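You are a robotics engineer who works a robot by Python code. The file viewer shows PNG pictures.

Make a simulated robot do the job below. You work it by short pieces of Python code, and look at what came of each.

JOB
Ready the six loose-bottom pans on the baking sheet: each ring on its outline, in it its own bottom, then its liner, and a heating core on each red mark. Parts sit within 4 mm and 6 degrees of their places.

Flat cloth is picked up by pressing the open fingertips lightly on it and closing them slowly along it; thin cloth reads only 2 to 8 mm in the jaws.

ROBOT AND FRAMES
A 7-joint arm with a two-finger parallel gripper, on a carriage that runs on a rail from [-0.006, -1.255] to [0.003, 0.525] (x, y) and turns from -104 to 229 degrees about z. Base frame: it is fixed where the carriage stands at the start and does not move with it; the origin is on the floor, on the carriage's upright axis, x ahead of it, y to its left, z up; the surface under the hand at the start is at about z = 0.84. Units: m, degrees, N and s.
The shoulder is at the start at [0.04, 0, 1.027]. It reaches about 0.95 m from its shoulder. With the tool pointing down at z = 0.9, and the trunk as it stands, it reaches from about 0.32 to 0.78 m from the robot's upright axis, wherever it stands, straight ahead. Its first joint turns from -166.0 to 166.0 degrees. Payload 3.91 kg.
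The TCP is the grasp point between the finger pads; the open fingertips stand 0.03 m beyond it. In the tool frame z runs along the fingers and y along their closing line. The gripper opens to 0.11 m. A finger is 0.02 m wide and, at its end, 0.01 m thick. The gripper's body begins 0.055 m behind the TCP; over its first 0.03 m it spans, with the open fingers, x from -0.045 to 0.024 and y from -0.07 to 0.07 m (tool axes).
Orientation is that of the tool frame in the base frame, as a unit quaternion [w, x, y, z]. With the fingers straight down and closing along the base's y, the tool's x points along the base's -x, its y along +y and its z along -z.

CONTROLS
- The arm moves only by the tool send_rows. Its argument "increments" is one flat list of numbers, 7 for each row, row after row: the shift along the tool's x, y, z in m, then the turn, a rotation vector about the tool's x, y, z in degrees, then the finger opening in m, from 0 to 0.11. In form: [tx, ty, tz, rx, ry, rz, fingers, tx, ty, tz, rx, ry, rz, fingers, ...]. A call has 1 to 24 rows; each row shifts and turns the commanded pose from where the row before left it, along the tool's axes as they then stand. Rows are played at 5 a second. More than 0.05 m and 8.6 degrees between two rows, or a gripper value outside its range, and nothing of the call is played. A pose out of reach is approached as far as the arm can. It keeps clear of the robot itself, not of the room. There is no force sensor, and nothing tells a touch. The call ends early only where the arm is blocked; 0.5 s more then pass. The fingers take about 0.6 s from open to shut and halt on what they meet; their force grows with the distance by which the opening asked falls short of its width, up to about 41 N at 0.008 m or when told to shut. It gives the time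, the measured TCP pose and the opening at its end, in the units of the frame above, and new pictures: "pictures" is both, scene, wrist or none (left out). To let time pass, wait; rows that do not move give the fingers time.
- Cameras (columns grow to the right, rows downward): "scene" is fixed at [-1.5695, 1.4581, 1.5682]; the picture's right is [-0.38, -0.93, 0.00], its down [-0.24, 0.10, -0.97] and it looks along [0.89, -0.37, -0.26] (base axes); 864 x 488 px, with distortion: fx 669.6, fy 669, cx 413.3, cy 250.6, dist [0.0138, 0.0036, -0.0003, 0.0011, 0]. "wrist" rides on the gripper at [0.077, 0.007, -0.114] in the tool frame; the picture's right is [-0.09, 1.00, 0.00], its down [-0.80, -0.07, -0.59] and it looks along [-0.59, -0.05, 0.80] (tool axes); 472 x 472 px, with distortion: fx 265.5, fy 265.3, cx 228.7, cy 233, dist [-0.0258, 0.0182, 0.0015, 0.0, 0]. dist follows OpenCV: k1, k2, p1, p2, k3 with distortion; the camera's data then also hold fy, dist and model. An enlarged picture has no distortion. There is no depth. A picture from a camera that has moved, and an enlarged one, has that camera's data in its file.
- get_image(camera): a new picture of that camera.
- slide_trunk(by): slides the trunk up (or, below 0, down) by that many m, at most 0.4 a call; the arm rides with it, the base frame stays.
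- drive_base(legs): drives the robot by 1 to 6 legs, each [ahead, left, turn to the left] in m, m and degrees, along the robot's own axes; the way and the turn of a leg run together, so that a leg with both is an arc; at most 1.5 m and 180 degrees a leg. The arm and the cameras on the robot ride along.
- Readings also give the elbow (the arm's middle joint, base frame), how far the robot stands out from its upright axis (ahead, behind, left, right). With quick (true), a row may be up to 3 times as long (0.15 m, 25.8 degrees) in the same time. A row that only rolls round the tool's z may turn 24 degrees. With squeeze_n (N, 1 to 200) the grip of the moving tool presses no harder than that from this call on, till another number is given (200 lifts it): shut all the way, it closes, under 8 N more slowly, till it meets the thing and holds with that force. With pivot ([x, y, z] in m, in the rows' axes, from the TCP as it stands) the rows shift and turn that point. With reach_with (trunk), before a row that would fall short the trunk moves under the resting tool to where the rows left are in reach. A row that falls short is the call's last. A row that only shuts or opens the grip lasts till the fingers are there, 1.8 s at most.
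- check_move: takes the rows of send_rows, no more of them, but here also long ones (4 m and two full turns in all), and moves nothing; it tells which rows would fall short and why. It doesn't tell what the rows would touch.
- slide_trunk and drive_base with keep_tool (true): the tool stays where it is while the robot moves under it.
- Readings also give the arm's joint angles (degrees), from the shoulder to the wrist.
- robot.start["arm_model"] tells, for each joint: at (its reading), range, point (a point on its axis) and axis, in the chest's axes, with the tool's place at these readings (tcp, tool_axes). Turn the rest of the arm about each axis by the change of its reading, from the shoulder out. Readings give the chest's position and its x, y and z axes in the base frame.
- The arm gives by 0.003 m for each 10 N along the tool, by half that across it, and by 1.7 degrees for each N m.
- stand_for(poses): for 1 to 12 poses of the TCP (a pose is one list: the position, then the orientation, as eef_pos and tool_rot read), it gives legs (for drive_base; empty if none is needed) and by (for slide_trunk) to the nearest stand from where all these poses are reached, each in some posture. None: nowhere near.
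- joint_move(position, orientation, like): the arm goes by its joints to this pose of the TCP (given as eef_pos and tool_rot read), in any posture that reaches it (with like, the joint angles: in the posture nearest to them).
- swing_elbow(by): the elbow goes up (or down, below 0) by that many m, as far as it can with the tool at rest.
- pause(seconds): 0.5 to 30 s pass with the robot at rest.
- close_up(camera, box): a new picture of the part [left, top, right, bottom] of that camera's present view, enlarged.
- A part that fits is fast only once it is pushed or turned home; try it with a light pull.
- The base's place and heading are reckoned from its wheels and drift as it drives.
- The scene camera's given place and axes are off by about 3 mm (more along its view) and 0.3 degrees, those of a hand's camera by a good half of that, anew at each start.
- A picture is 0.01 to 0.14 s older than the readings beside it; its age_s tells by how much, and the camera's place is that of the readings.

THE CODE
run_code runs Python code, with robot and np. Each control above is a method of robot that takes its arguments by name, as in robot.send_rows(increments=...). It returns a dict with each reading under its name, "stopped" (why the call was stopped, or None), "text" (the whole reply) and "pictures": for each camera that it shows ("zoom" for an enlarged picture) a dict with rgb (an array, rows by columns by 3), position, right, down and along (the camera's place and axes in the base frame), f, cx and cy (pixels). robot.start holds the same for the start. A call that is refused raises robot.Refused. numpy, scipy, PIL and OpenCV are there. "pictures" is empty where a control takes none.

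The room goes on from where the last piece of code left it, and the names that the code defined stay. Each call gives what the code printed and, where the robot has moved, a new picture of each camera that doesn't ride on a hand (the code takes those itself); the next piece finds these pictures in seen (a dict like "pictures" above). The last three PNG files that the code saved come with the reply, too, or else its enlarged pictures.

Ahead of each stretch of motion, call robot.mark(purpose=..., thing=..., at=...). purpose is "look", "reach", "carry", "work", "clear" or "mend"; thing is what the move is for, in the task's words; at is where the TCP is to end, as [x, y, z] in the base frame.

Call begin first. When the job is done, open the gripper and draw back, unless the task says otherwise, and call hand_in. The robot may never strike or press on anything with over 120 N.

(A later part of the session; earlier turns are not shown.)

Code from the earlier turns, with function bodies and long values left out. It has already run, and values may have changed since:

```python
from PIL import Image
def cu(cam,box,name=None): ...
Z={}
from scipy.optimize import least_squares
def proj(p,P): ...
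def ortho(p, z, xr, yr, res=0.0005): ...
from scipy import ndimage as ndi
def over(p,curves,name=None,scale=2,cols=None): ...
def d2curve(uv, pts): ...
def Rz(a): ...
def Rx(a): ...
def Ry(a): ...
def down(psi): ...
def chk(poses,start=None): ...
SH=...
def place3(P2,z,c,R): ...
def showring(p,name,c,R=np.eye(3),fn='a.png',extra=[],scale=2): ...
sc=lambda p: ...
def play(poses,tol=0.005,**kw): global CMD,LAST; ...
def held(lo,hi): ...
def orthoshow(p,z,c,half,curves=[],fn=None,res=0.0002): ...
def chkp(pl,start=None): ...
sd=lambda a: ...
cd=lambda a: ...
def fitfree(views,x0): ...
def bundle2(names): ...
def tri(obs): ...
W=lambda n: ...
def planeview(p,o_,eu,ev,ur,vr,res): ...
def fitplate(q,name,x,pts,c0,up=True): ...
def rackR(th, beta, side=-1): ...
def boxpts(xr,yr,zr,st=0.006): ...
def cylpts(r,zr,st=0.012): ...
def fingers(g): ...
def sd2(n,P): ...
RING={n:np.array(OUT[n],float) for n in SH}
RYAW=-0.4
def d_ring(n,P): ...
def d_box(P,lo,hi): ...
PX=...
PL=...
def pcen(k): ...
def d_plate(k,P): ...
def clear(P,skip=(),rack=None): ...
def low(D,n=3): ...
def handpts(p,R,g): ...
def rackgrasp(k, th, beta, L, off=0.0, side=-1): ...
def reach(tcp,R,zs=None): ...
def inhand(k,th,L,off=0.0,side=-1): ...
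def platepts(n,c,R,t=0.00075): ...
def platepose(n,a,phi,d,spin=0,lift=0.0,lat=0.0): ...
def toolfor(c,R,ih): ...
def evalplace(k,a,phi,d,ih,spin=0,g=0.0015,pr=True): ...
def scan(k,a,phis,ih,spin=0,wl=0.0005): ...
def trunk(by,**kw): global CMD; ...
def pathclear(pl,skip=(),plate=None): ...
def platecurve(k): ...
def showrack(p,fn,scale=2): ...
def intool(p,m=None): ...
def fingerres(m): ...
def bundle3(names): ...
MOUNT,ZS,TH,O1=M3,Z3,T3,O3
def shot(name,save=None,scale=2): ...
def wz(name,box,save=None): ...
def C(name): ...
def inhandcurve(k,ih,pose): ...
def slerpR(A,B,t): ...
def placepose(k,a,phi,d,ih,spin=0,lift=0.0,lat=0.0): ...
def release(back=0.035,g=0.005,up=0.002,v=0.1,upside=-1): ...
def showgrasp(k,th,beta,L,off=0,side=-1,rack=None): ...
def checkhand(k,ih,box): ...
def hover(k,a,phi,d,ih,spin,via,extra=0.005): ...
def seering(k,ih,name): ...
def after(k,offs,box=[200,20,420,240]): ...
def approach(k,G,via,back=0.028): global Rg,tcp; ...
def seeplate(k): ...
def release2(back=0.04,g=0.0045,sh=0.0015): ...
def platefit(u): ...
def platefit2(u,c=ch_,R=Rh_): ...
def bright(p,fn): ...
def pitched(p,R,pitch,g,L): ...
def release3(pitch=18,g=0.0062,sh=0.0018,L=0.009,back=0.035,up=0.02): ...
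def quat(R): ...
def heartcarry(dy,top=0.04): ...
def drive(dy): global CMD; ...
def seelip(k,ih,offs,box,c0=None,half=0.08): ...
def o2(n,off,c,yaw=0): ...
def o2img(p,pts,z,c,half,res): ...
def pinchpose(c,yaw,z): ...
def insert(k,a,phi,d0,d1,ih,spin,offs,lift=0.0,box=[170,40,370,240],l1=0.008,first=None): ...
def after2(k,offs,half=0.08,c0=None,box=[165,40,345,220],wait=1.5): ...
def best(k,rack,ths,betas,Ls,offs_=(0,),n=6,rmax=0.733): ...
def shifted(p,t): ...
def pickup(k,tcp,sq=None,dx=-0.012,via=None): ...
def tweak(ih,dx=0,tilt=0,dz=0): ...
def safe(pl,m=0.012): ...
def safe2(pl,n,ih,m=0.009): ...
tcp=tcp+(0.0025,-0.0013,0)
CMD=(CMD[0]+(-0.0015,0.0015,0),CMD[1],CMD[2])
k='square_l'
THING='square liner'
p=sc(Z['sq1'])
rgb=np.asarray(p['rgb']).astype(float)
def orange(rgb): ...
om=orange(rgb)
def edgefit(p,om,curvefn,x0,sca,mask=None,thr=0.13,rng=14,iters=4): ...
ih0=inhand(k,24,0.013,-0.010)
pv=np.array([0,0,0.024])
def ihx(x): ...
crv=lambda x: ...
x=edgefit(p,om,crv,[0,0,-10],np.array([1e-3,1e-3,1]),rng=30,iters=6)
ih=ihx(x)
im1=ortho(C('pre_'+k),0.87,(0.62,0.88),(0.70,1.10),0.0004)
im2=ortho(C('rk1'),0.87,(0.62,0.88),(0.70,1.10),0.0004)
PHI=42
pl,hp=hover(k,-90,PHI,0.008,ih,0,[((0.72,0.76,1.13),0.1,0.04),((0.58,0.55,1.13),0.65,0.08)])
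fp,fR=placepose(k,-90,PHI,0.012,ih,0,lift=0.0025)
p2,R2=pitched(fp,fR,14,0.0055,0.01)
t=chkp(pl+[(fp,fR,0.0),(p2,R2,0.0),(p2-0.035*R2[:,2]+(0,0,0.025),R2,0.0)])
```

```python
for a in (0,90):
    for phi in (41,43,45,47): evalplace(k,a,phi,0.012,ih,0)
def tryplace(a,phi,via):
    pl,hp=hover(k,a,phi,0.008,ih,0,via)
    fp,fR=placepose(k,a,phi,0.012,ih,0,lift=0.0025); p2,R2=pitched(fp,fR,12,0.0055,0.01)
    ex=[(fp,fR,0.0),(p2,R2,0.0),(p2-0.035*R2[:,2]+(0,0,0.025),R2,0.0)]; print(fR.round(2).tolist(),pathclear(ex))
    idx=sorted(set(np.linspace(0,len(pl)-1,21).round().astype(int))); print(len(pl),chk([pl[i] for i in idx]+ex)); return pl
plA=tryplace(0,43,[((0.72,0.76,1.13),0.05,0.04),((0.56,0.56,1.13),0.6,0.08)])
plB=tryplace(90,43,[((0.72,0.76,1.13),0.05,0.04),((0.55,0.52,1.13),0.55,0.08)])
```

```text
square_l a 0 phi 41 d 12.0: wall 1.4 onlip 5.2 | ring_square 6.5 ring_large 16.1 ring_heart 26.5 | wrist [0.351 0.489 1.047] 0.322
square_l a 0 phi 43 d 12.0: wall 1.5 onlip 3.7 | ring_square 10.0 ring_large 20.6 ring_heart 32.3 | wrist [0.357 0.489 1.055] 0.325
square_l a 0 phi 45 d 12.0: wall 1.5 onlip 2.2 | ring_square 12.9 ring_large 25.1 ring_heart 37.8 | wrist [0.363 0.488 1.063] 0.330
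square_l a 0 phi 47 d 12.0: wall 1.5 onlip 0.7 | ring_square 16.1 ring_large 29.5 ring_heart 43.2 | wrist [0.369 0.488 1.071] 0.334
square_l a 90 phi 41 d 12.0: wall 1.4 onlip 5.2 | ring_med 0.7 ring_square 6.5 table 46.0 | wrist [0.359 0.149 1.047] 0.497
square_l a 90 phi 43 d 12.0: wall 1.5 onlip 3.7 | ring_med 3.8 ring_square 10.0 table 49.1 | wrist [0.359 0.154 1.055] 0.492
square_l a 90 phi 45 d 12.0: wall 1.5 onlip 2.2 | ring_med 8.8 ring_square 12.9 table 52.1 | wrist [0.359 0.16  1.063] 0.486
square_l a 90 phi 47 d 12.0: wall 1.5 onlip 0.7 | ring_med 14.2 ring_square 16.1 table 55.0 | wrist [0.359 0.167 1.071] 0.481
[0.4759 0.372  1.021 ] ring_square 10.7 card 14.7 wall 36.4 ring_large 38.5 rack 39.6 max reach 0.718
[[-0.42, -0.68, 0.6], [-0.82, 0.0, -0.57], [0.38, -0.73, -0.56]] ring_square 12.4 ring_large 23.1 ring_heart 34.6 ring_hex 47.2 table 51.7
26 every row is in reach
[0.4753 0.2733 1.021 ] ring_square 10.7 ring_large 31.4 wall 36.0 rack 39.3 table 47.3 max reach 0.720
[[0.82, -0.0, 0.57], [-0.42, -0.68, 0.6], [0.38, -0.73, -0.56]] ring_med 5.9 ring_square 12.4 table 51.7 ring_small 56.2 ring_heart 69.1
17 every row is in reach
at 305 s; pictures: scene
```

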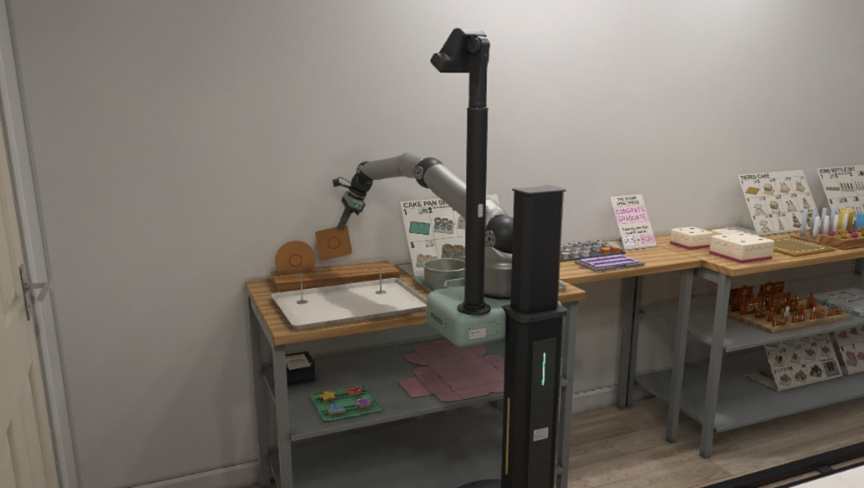

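```python
PHI=46; evalplace(k,90,PHI,0.015,ih,0)
pl,hp=hover(k,90,PHI,0.008,ih,0,[((0.72,0.76,1.13),0.05,0.04),((0.55,0.52,1.14),0.55,0.08),((0.48,0.30,1.10),0.95,0.05)])
fp,fR=placepose(k,90,PHI,0.015,ih,0,lift=0.0025); p2,R2=pitched(fp,fR,10,0.006,0.011)
ex=[(fp,fR,0.006),(p2,R2,0.006),(p2-0.035*R2[:,2]+(0,0,0.025),R2,0.006)]; print(pathclear(ex))
assert 'every row' in chkp(pl+ex); safe2(pl,'square',ih,0.012)
robot.mark(purpose='carry',thing=THING,at=list(fp))
play(pl,squeeze_n=200); held(-0.0005,0.004); shot('h_'+k); p=C('h_'+k)
showring(p,'square',(*RING['square'],ZS),Rz(RYAW),fn='a.png',extra=[inhandcurve(k,ih,CMD)[::3]])
orthoshow(p,ZS+0.0735,RING['square'],0.09,[o2('square',0.0076,RING['square']),o2('square',0.0008,RING['square'])],'b.png')
orthoshow(p,ZS,RING['square'],0.09,[o2('square',0.0012,RING['square']),o2('square',0.005,RING['square'])],'c.png');
```

```text
square_l a 90 phi 46 d 15.0: wall 1.4 onlip 4.4 | ring_med 11.6 ring_square 14.5 table 53.6 | wrist [0.359 0.166 1.067] 0.481
[0.4753 0.2762 1.0262] ring_square 10.8 ring_large 33.5 wall 36.2 rack 39.6 table 47.6 max reach 0.720
ring_med 14.0 ring_square 15.3 table 54.5 ring_small 63.1 ring_heart 70.4
20 rows: every row is in reach
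t 309.3 pos [0.4747 0.276  1.0265] err mm [-0.6 -0.2  0.3] deg [ 0.26 -0.16 -0.02] open 0.0 j [ 50.1  34.4  -0.4 109.9  63.9  64.1 100.1] chest z 1.1265
at 309 s; pictures: scene, a.png, b.png, c.png
```

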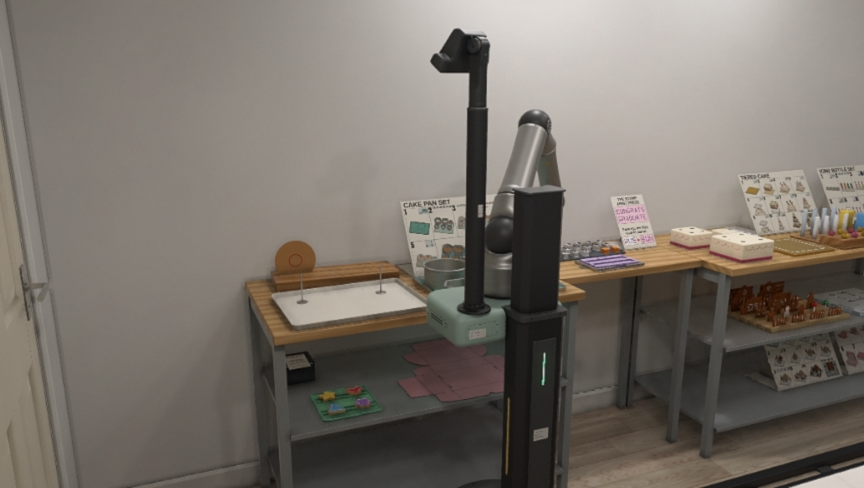

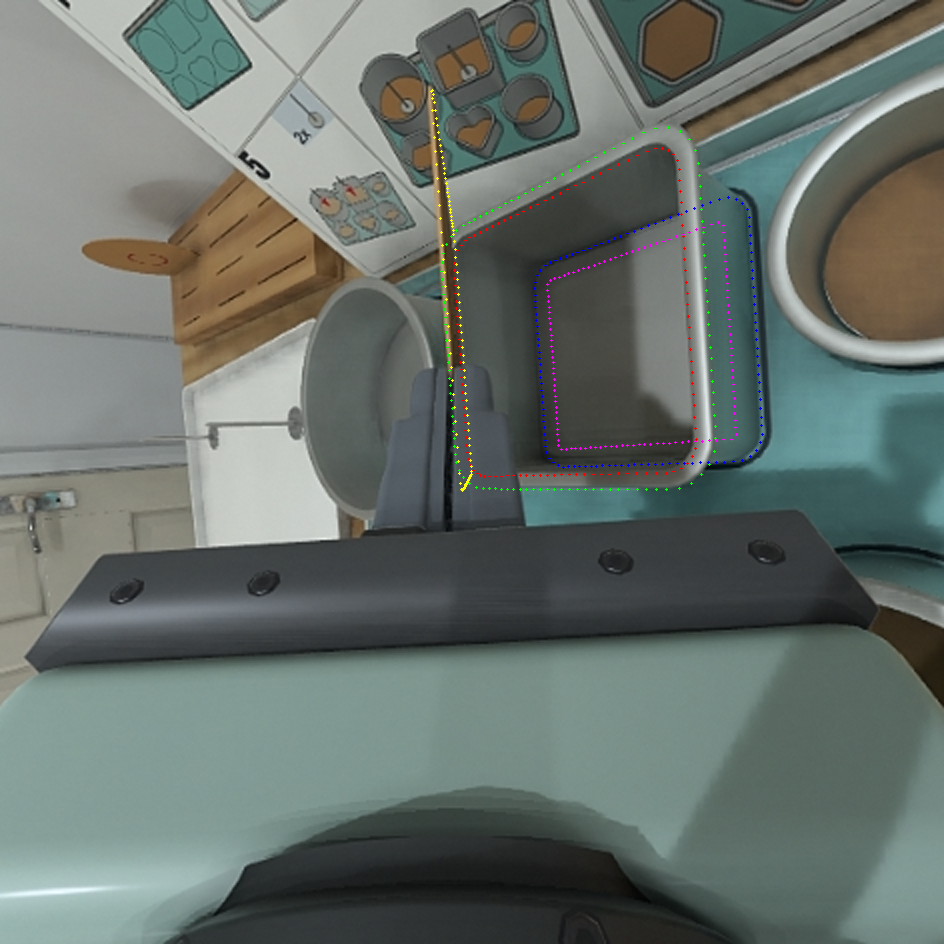

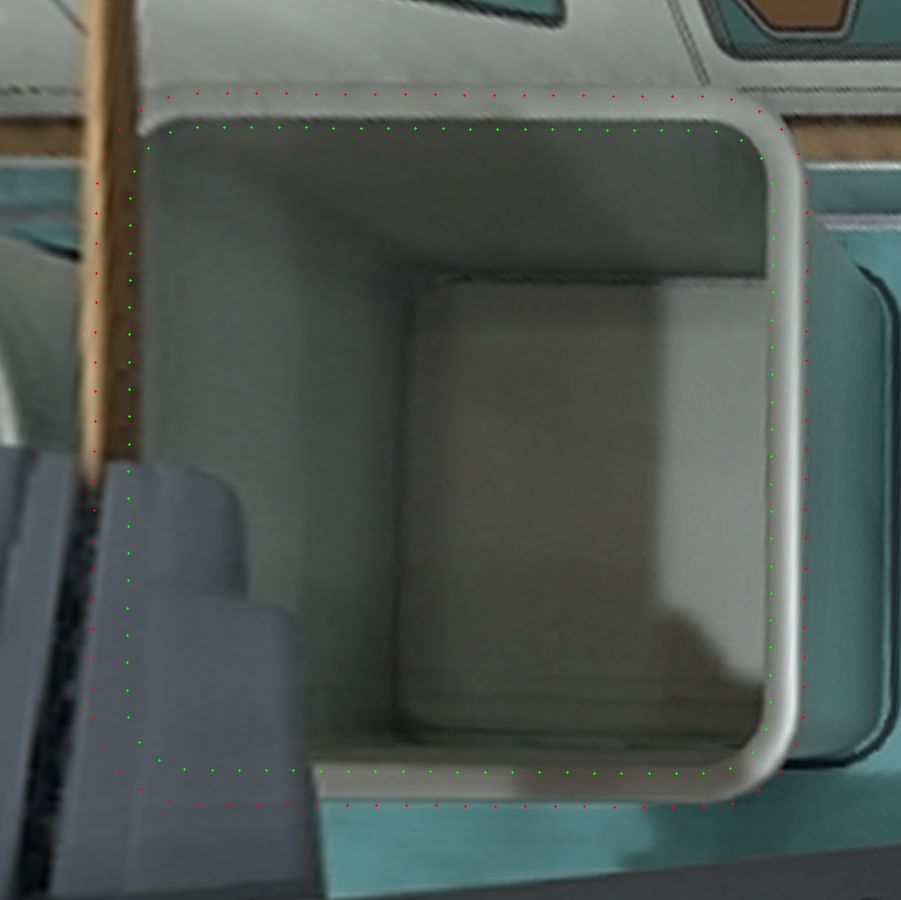

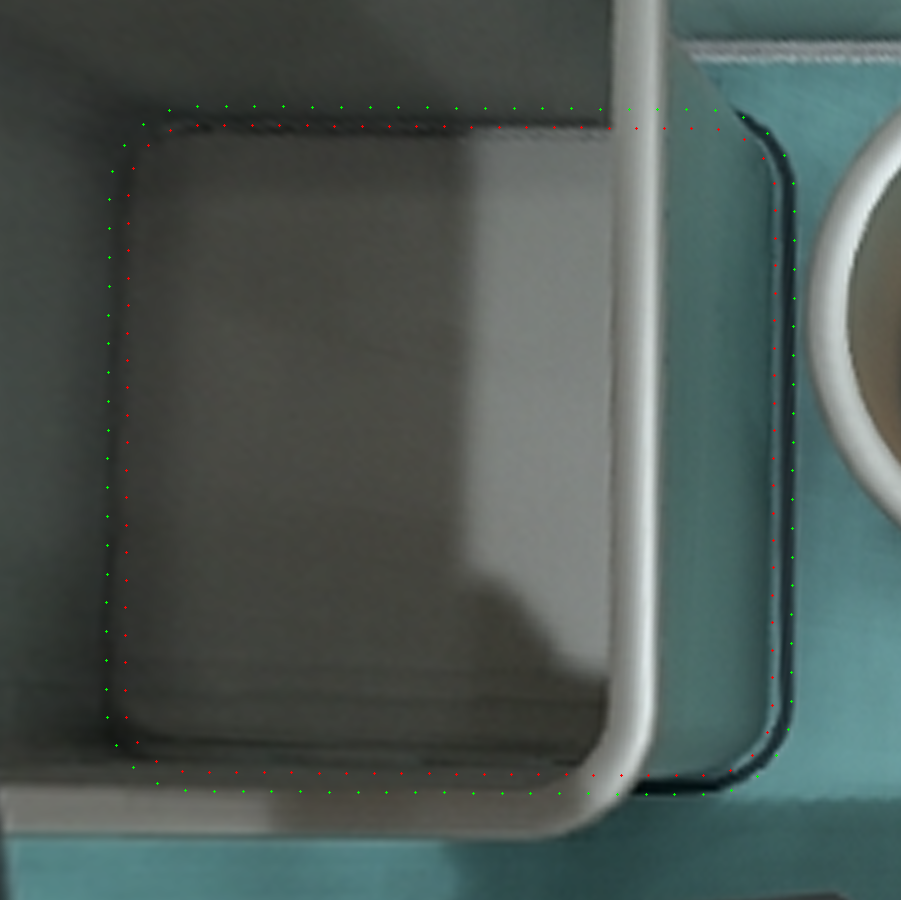

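```python
wz('h_z'+k,[185,30,265,110]); over(C('h_z'+k),[place3(SH['square'](-0.0013),0,CMD[0]+CMD[1]@ih[0],CMD[1]@ih[1])],'a.png',1.8)
c=CMD[0]+CMD[1]@ih[0]; P=place3(SH['square'](-0.0013),0,c,CMD[1]@ih[1]); uv=proj(C('h_z'+k),P); i=uv[:,1].argmin(); print(uv[i]*1.8,P[i],C('h_z'+k)['position'],np.linalg.norm(P[i]-C('h_z'+k)['position']))
```

```text
[325.1466 150.9006] [0.5849 0.29   1.0111] [0.4751 0.1726 1.1217] 0.19515919516286462
at 309 s; pictures: a.png
```

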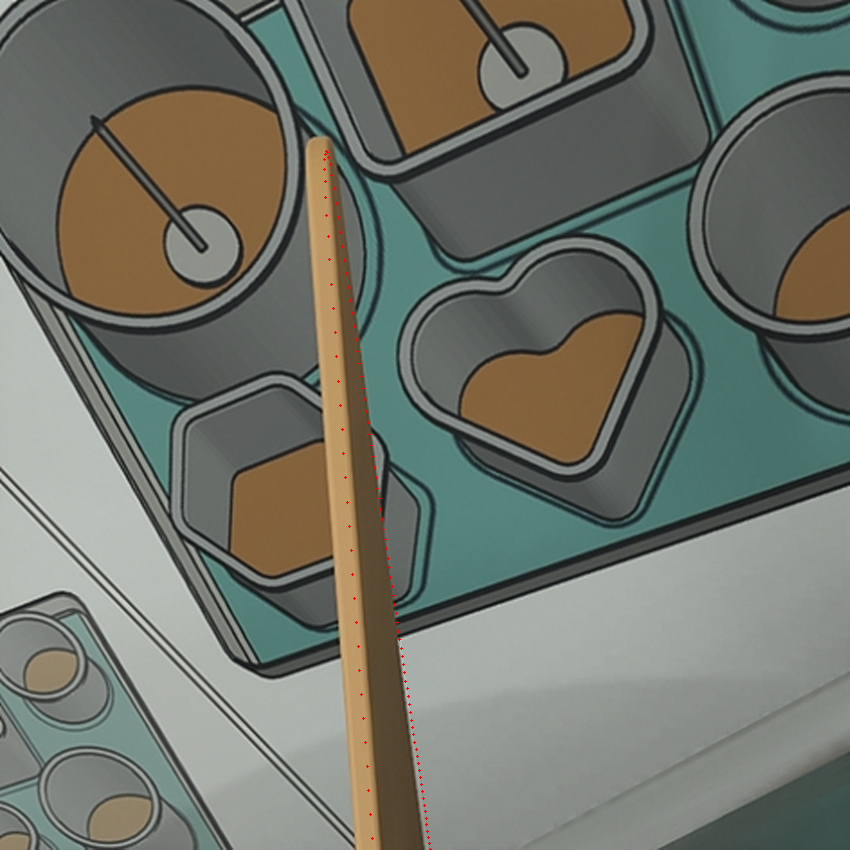

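```python
ih=(ih[0]+(0.0006,0,0),ih[1]); offs=np.array([0.0015,0.0008,0])
insert(k,90,PHI,0.008,0.015,ih,0,offs,lift=0.0028,first=0.005)
orthoshow(C('p_'+k),ZS,RING['square'],0.09,[o2('square',0.0012,RING['square']+offs[:2]),o2('square',0.005,RING['square']+offs[:2])],'c.png');
```

```text
8 rows: every row is in reach
t 311.3 pos [0.4762 0.2852 0.9488] err mm [-0.2  1.   1. ] deg [ 0.21 -0.17 -0.3 ] open 0.0 j [ 50.5  43.5   0.9 110.4  68.6  59.2  90.6] chest z 1.1265
at 311 s; pictures: scene, a.png, c.png
```

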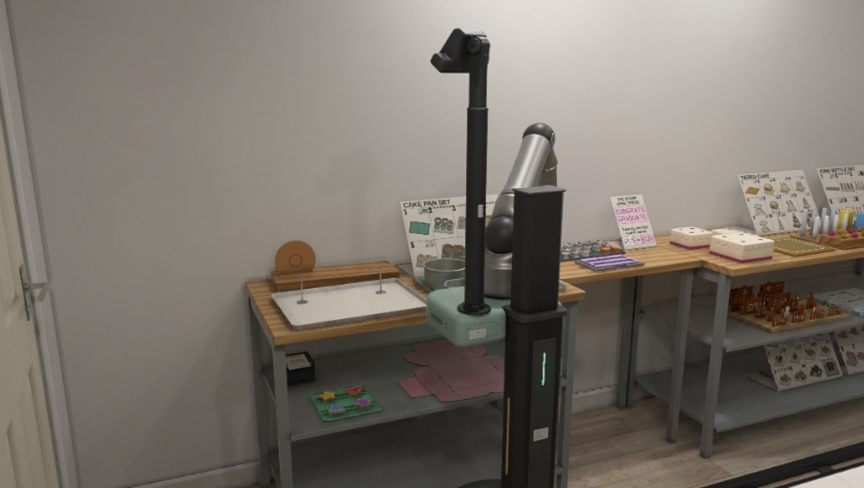

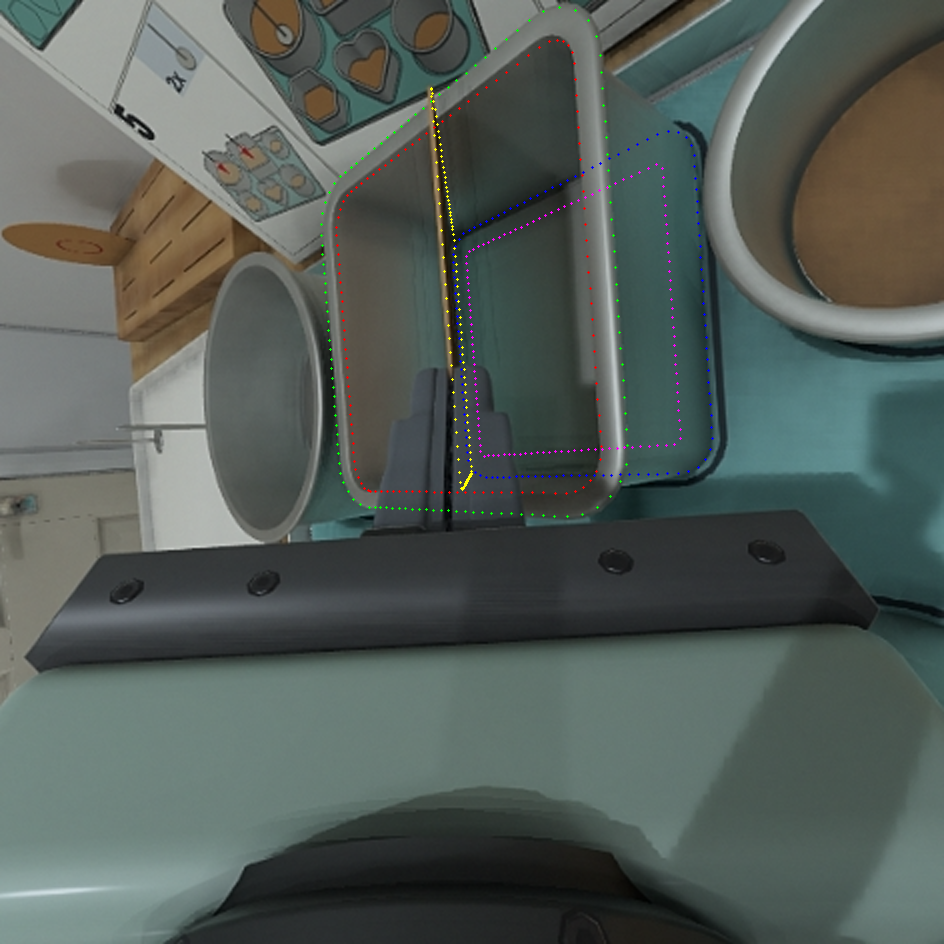

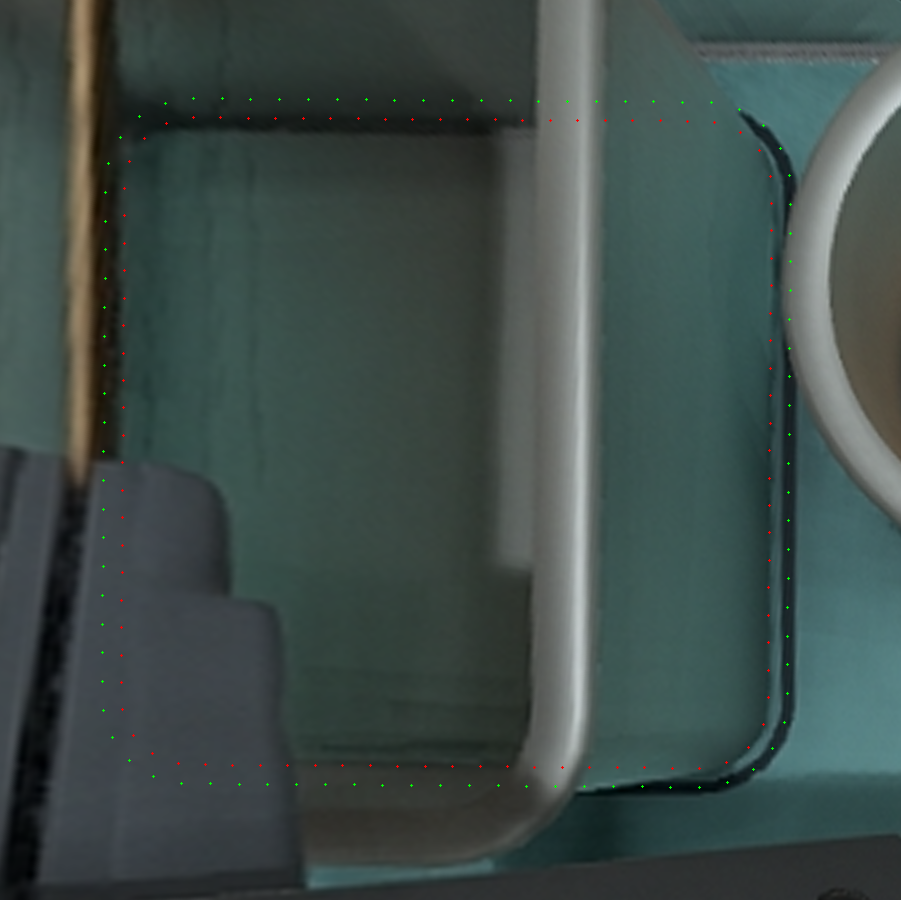

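```python
release3(pitch=10,g=0.006,sh=0.001,L=0.011,back=0.038,up=0.025)
after2(k,offs,half=0.09,box=[150,20,380,250])
```

```text
t 311.8 pos [0.4766 0.2856 0.9483] err mm [ 0.2  0.7 -0.2] deg [ 0.1   0.08 -0.24] open 0.0065 j [ 50.3  43.3   0.9 110.6  68.6  58.8  90.7] chest z 1.1264 
t 313.5 pos [0.4553 0.272  1.0035] err mm [-0.4  0.8  1.4] deg [ 0.08 -0.33 -0.17] open 0.0065 j [ 47.7  31.7  -3.3 115.9  65.3  53.7  96.6] chest z 1.1264
at 313 s; pictures: scene, a.png, b.png, c.png
```

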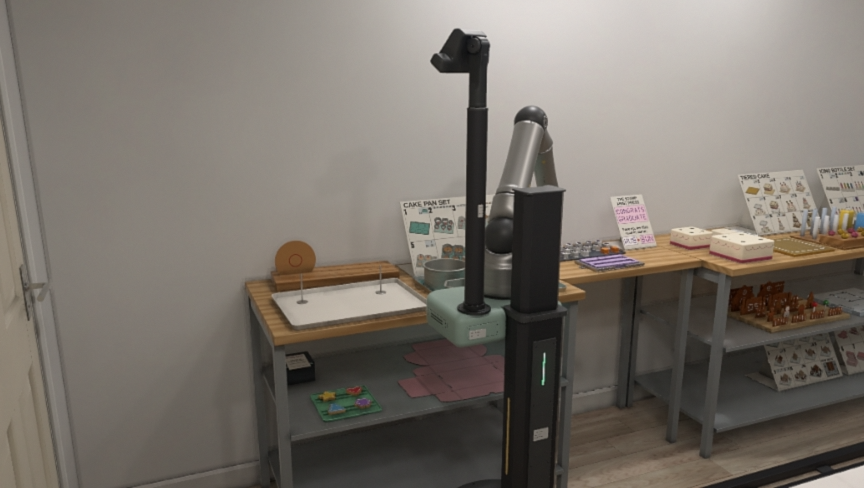

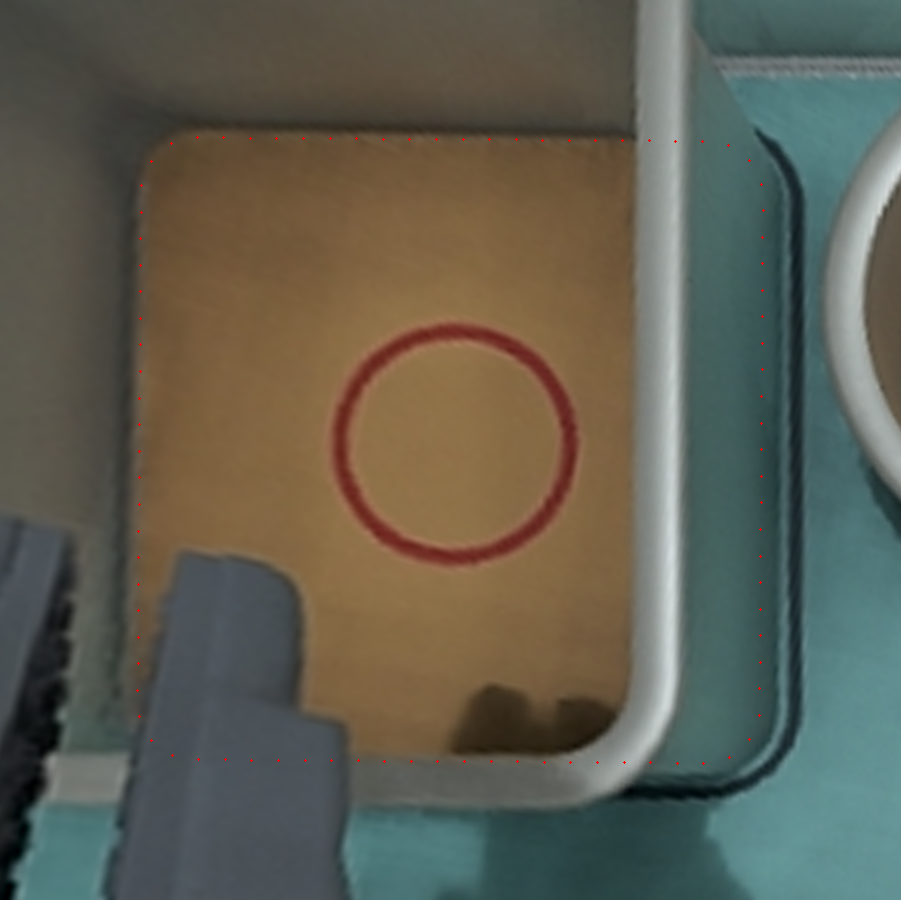

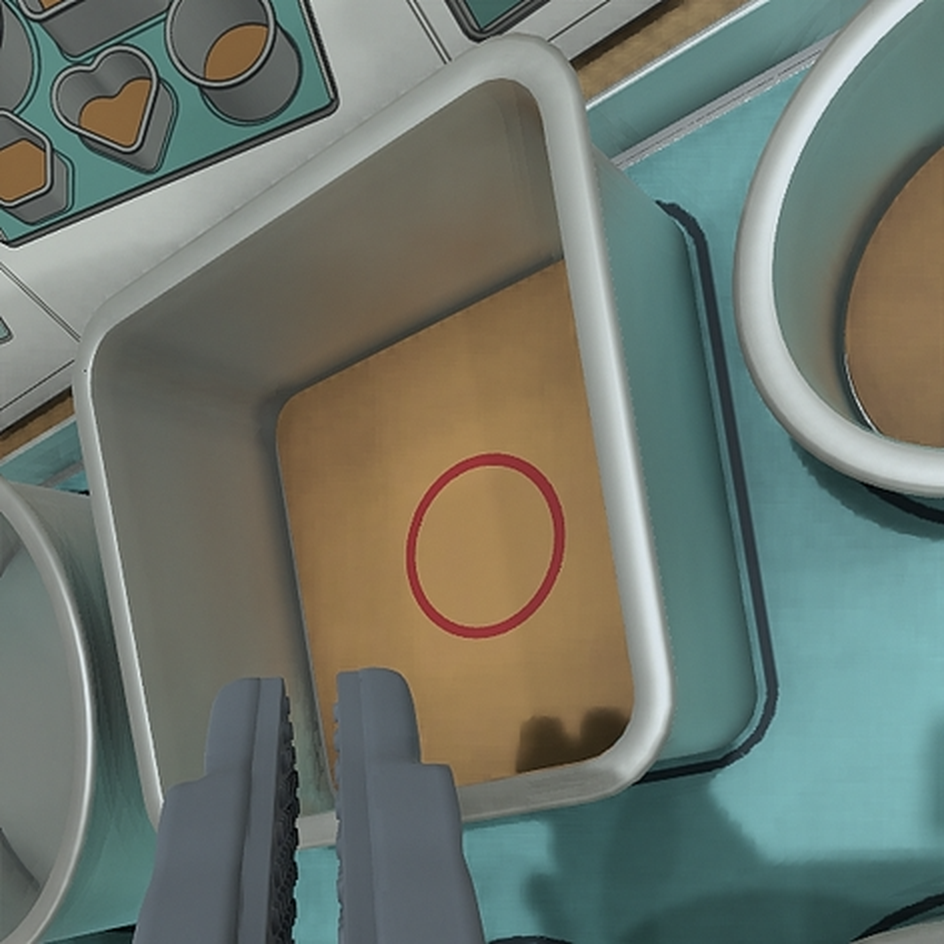

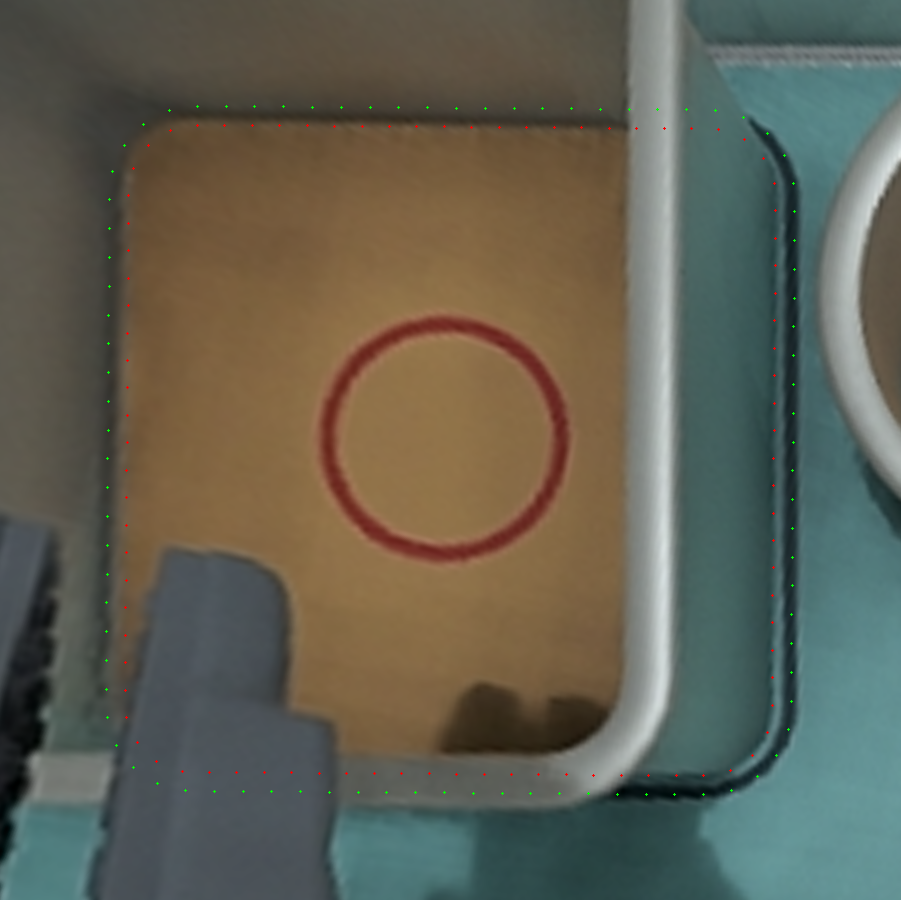

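```python
k='large_l'; THING='large round liner'
YAWR=-3.4; RPL0=np.array([[0,0,-1.],[0,-1,0],[-1,0,0]]); RPL=Rz(YAWR)@RPL0
PX[k]=0.7728; PL[k]=(0.9765,0.9212)
def rackgrasp(k,th,beta,L,off=0.0,side=-1):
    Y=Rz(YAWR); R=Y@Rx(th)@Ry(-beta)@down(90*side); d=Y@Rx(th)@[0,0,-1.]; e=Y@Rx(th)@[0,1.,0]; n=k[:-2]
    t=np.linspace(-0.12,0,1201); line=pcen(k)+off*e+t[:,None]*d; s=sd2(n,((line-pcen(k))@RPL)[:,:2])+0.0015
    edge=line[np.argmax(s<0)]; mid=edge+d*L/2; tcp=mid-R[:,2]*(0.03-L/2)
    return tcp,R
Z['rk2']=cu('scene',[265,225,335,290]); over(sc(Z['rk2']),[platecurve(k)[::4]],'a.png',1.3)
over(C('rk1'),[platecurve(k)[::2]],'b.png',2)
def reach(tcp,R,zs=None):
    w=tcp-0.205*R[:,2]; dz=0 if zs is None else w[2]-zs; return np.sqrt((w[0]-0.0415)**2+(w[1]-0.527)**2+dz**2),w[2]
for th in (55,60,65,70,75):
    for beta in (0,2,4):
        t_,R_=rackgrasp(k,th,beta,0.012); ok=chk([(np.array([0.55,0.6,1.1]),slerpR(CMD[1],R_,0.6),0.016),(t_,R_,0.016),(t_+(0,0,0.035),R_,0.016)]) if beta==0 else ''
        print(th,beta,t_.round(3),low(clear(handpts(t_,R_,0.016),(k,))),'%.3f %.3f'%(reach(t_,R_,1.127)[0],reach(t_+(0,0,0.032),R_,1.127)[0]),ok[:60])
```

```text
55 0 [0.768 0.902 0.974] wall 27.6 rack 78.4 table 86.4 0.747 0.746 every row is in reach
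55 2 [0.768 0.902 0.974] wall 30.5 rack 78.0 table 86.0 0.740 0.739 
55 4 [0.767 0.902 0.974] wall 33.4 rack 77.7 table 85.7 0.732 0.731 
60 0 [0.768 0.897 0.967] wall 28.1 rack 73.5 table 81.5 0.744 0.742 every row is in reach
60 2 [0.767 0.897 0.967] wall 31.0 rack 73.2 table 81.2 0.736 0.734 
60 4 [0.766 0.897 0.967] wall 34.0 rack 72.9 table 80.9 0.729 0.727 
65 0 [0.768 0.893 0.96 ] wall 28.6 rack 68.3 table 76.3 0.742 0.739 every row is in reach
65 2 [0.767 0.893 0.96 ] wall 31.5 rack 68.0 table 76.0 0.735 0.732 
65 4 [0.766 0.894 0.96 ] wall 34.4 rack 67.8 table 75.8 0.727 0.724 
70 0 [0.768 0.89  0.953] wall 29.0 rack 59.2 table 67.2 0.742 0.738 every row is in reach
70 2 [0.767 0.89  0.953] wall 31.9 rack 58.9 table 66.9 0.735 0.731 
70 4 [0.766 0.89  0.953] wall 34.8 rack 58.6 table 66.6 0.727 0.723 
75 0 [0.768 0.888 0.945] wall 29.3 rack 45.8 table 53.8 0.744 0.739 every row is in reach
75 2 [0.767 0.888 0.945] wall 32.2 rack 45.6 table 53.6 0.736 0.732 
75 4 [0.766 0.888 0.945] wall 35.2 rack 45.3 table 53.3 0.729 0.724
at 313 s; pictures: scene, a.png, b.png
```

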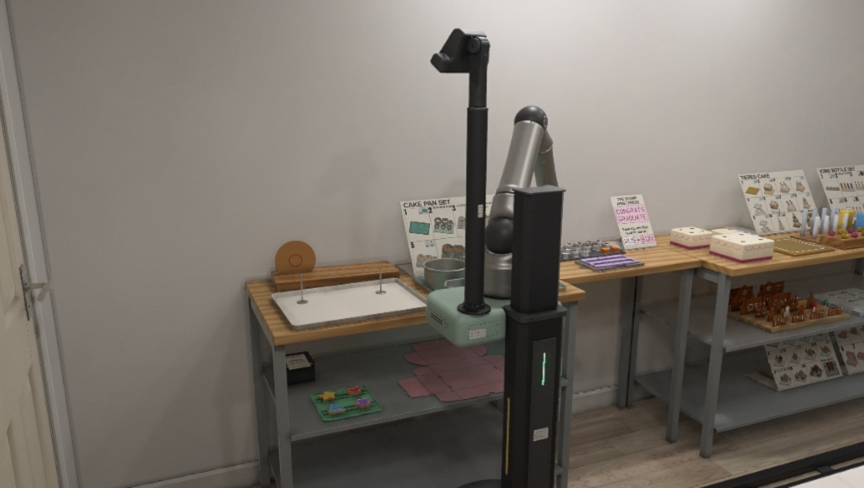

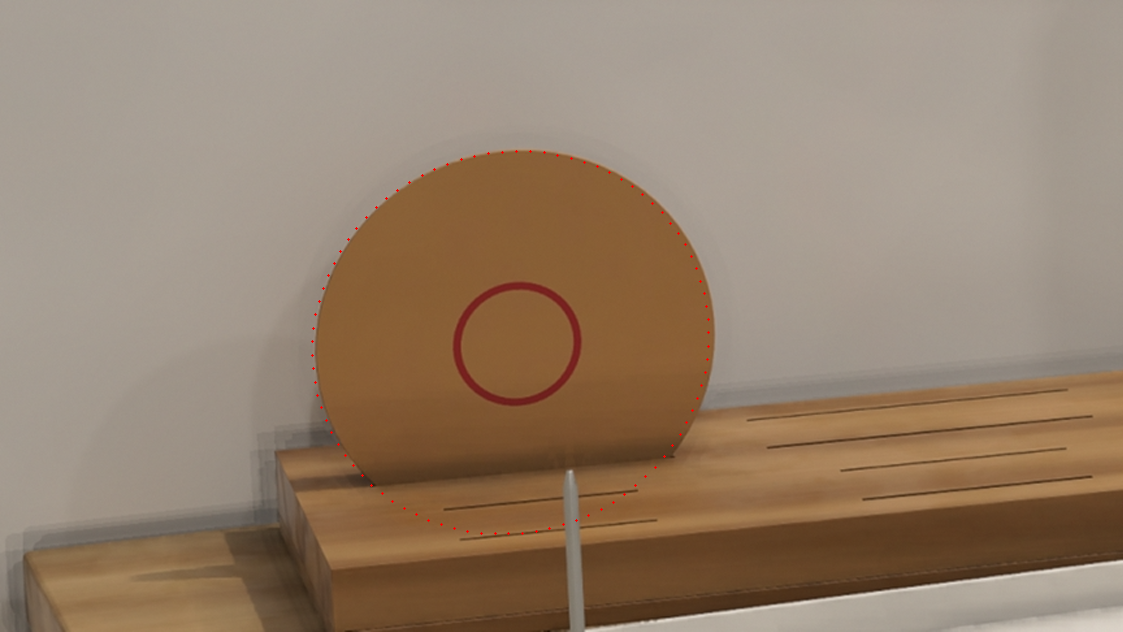

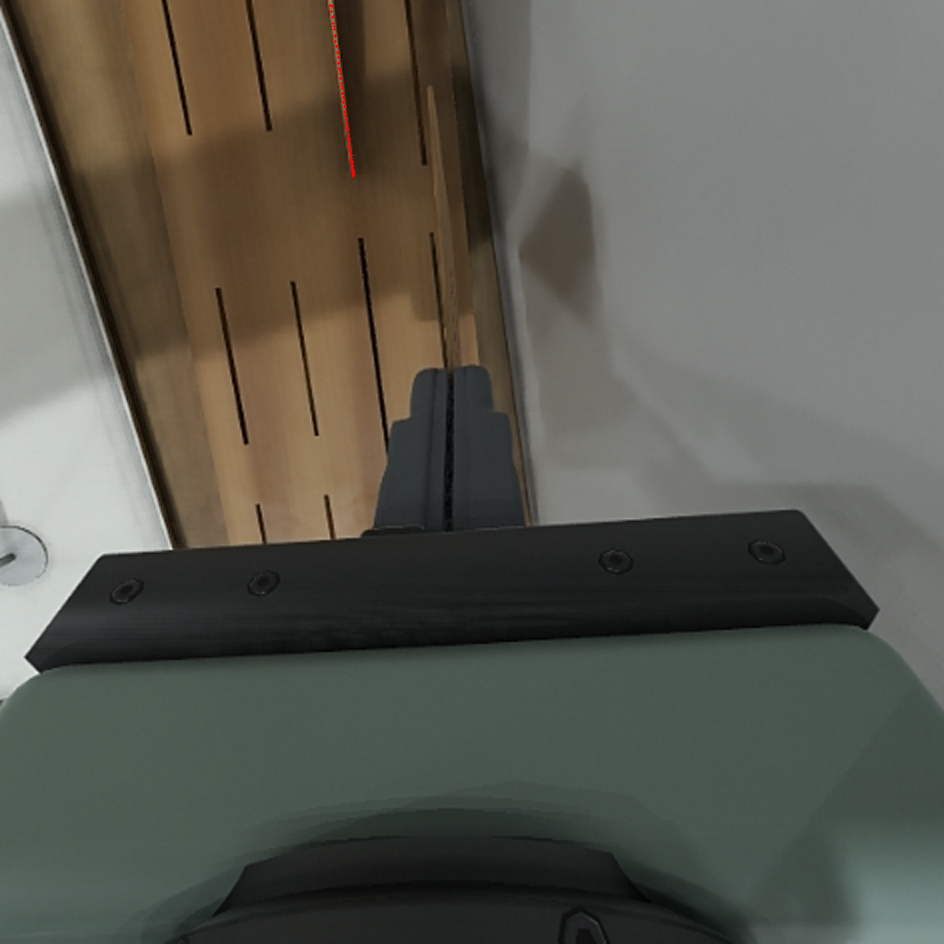

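```python
PL[k]=(0.975,0.9212); G=dict(th=60,beta=0.8,L=0.012,off=0)
pl=approach(k,G,[((0.47,0.33,1.06),0.1,0.05),((0.56,0.62,1.09),0.55,0.1),((0.68,0.82,1.04),0.95,0.05)])
safe(pl)
robot.mark(purpose='reach',thing=THING,at=list(tcp))
play(pl); seeplate(k)
```

```text
large_l 17.2 wall 31.1 ring_square 60.3 card 62.7 rack 87.4 | grasp wall 29.3 rack 73.4 table 81.4 max reach 0.740
20 rows: every row is in reach
t 317.6 pos [0.7658 0.871  0.9822] err mm [-0.1 -0.4  1.1] deg [ 0.03 -0.02  0.11] open 0.0156 j [-8.  77.3 15.3 34.  50.  61.5 81.6] chest z 1.1263
at 318 s; pictures: scene, a.png, b.png
```

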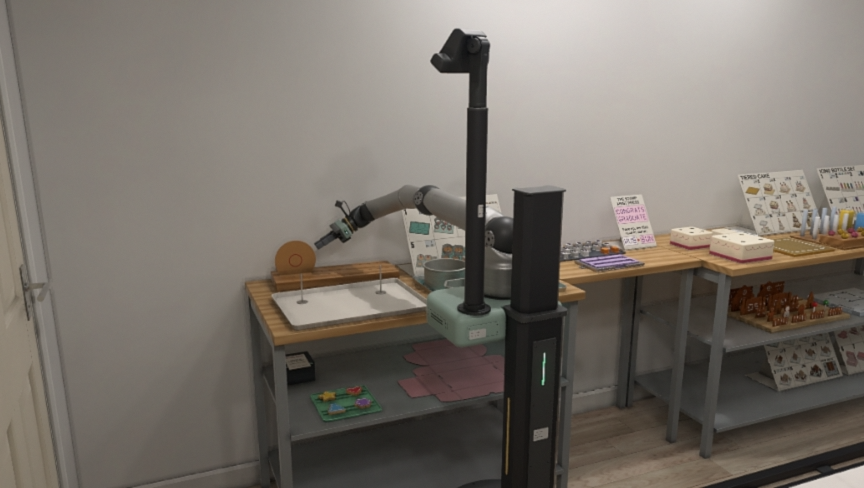

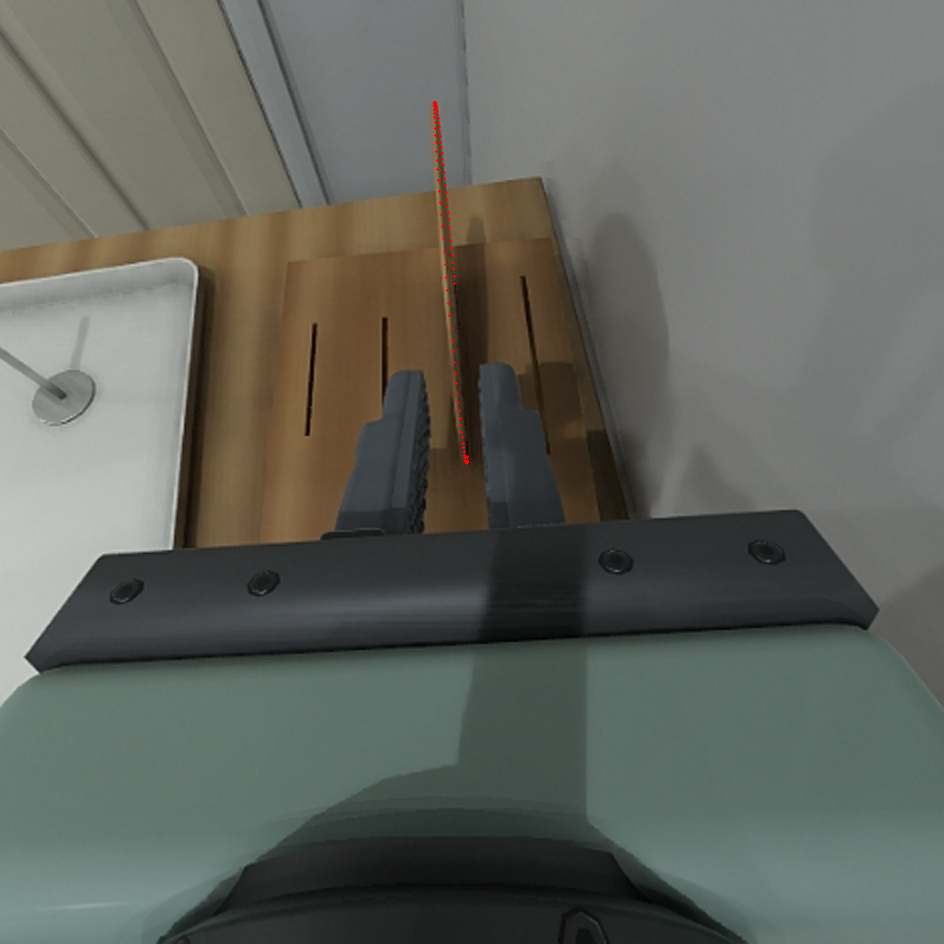

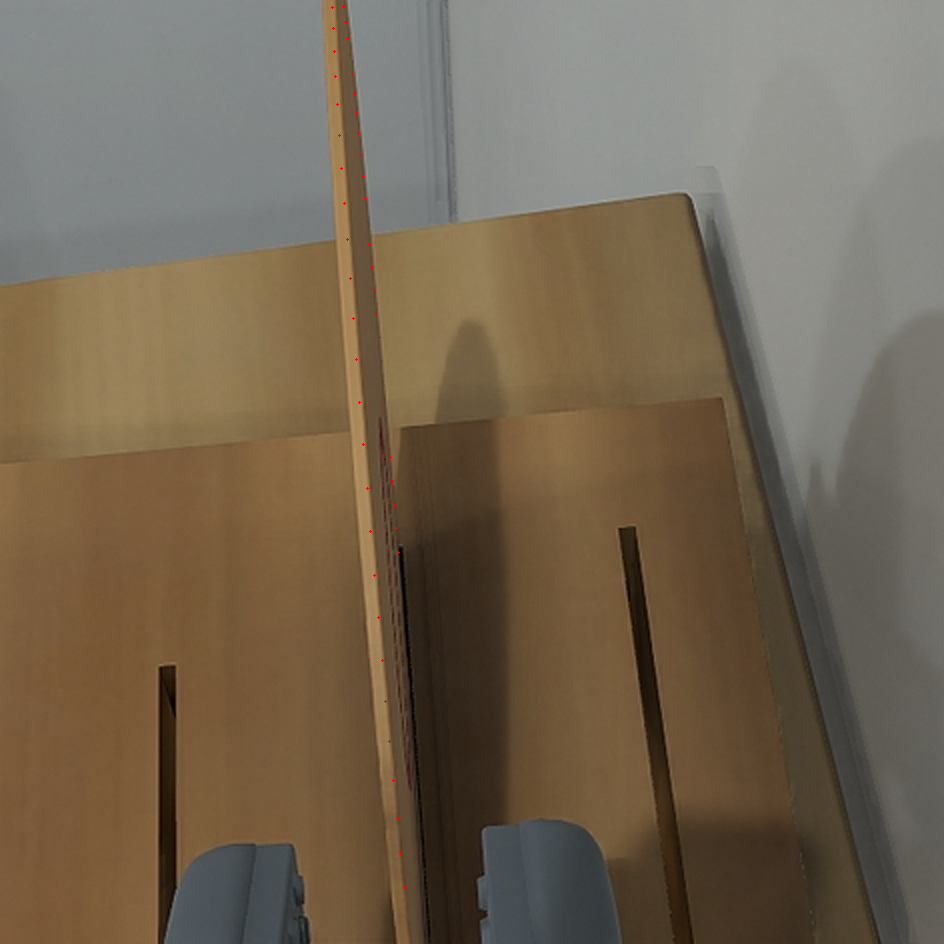

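```python
tcp=tcp+(-0.0003,0,0)
pickup(k,tcp,dx=-0.018)
ih0=inhand(k,60,0.012); ih=ih0
Z['lg']=cu('scene',[262,205,352,285]); p=sc(Z['lg']); om=orange(np.asarray(p['rgb']).astype(float))
crv=lambda x:place3(SH['large'](-0.0013),0,CMD[0]+CMD[1]@(ih0[0]+(x[0],0,x[1])),CMD[1]@ih0[1])
x=edgefit(p,om,crv,[0,0],np.array([1e-3,1e-3]),rng=20,iters=5)
over(p,[crv(x)[::3]],'b.png',1.3)
wz('l_z'+k,[168,30,338,200]); over(C('l_z'+k),[crv(x)[::3]],'a.png',1.8);
```

```text
t 318.5 pos [0.7671 0.8954 0.9669] err mm [-0.3 -0.2 -0.2] deg [ 0.03 -0.02  0.11] open 0.0156 j [-10.8  81.7  14.7  26.8  49.4  61.9  84.5] chest z 1.1263 
t 319.0 pos [0.7669 0.8953 0.9671] err mm [-0.5 -0.3 -0. ] deg [ 0.03 -0.02  0.11] open 0.0002 j [-10.8  81.7  14.7  26.7  49.4  62.   84.5] chest z 1.1263 
t 320.8 pos [0.7478 0.8958 1.0334] err mm [-1.6  0.2  1.3] deg [-0.33 -0.14  0.03] open 0.0002 j [-8.9 69.3 16.1 42.5 50.3 58.4 82.9] chest z 1.1263 
n 342 rms px 0.19 [-0.0003 -0.0001]
at 321 s; pictures: scene, b.png, a.png
```

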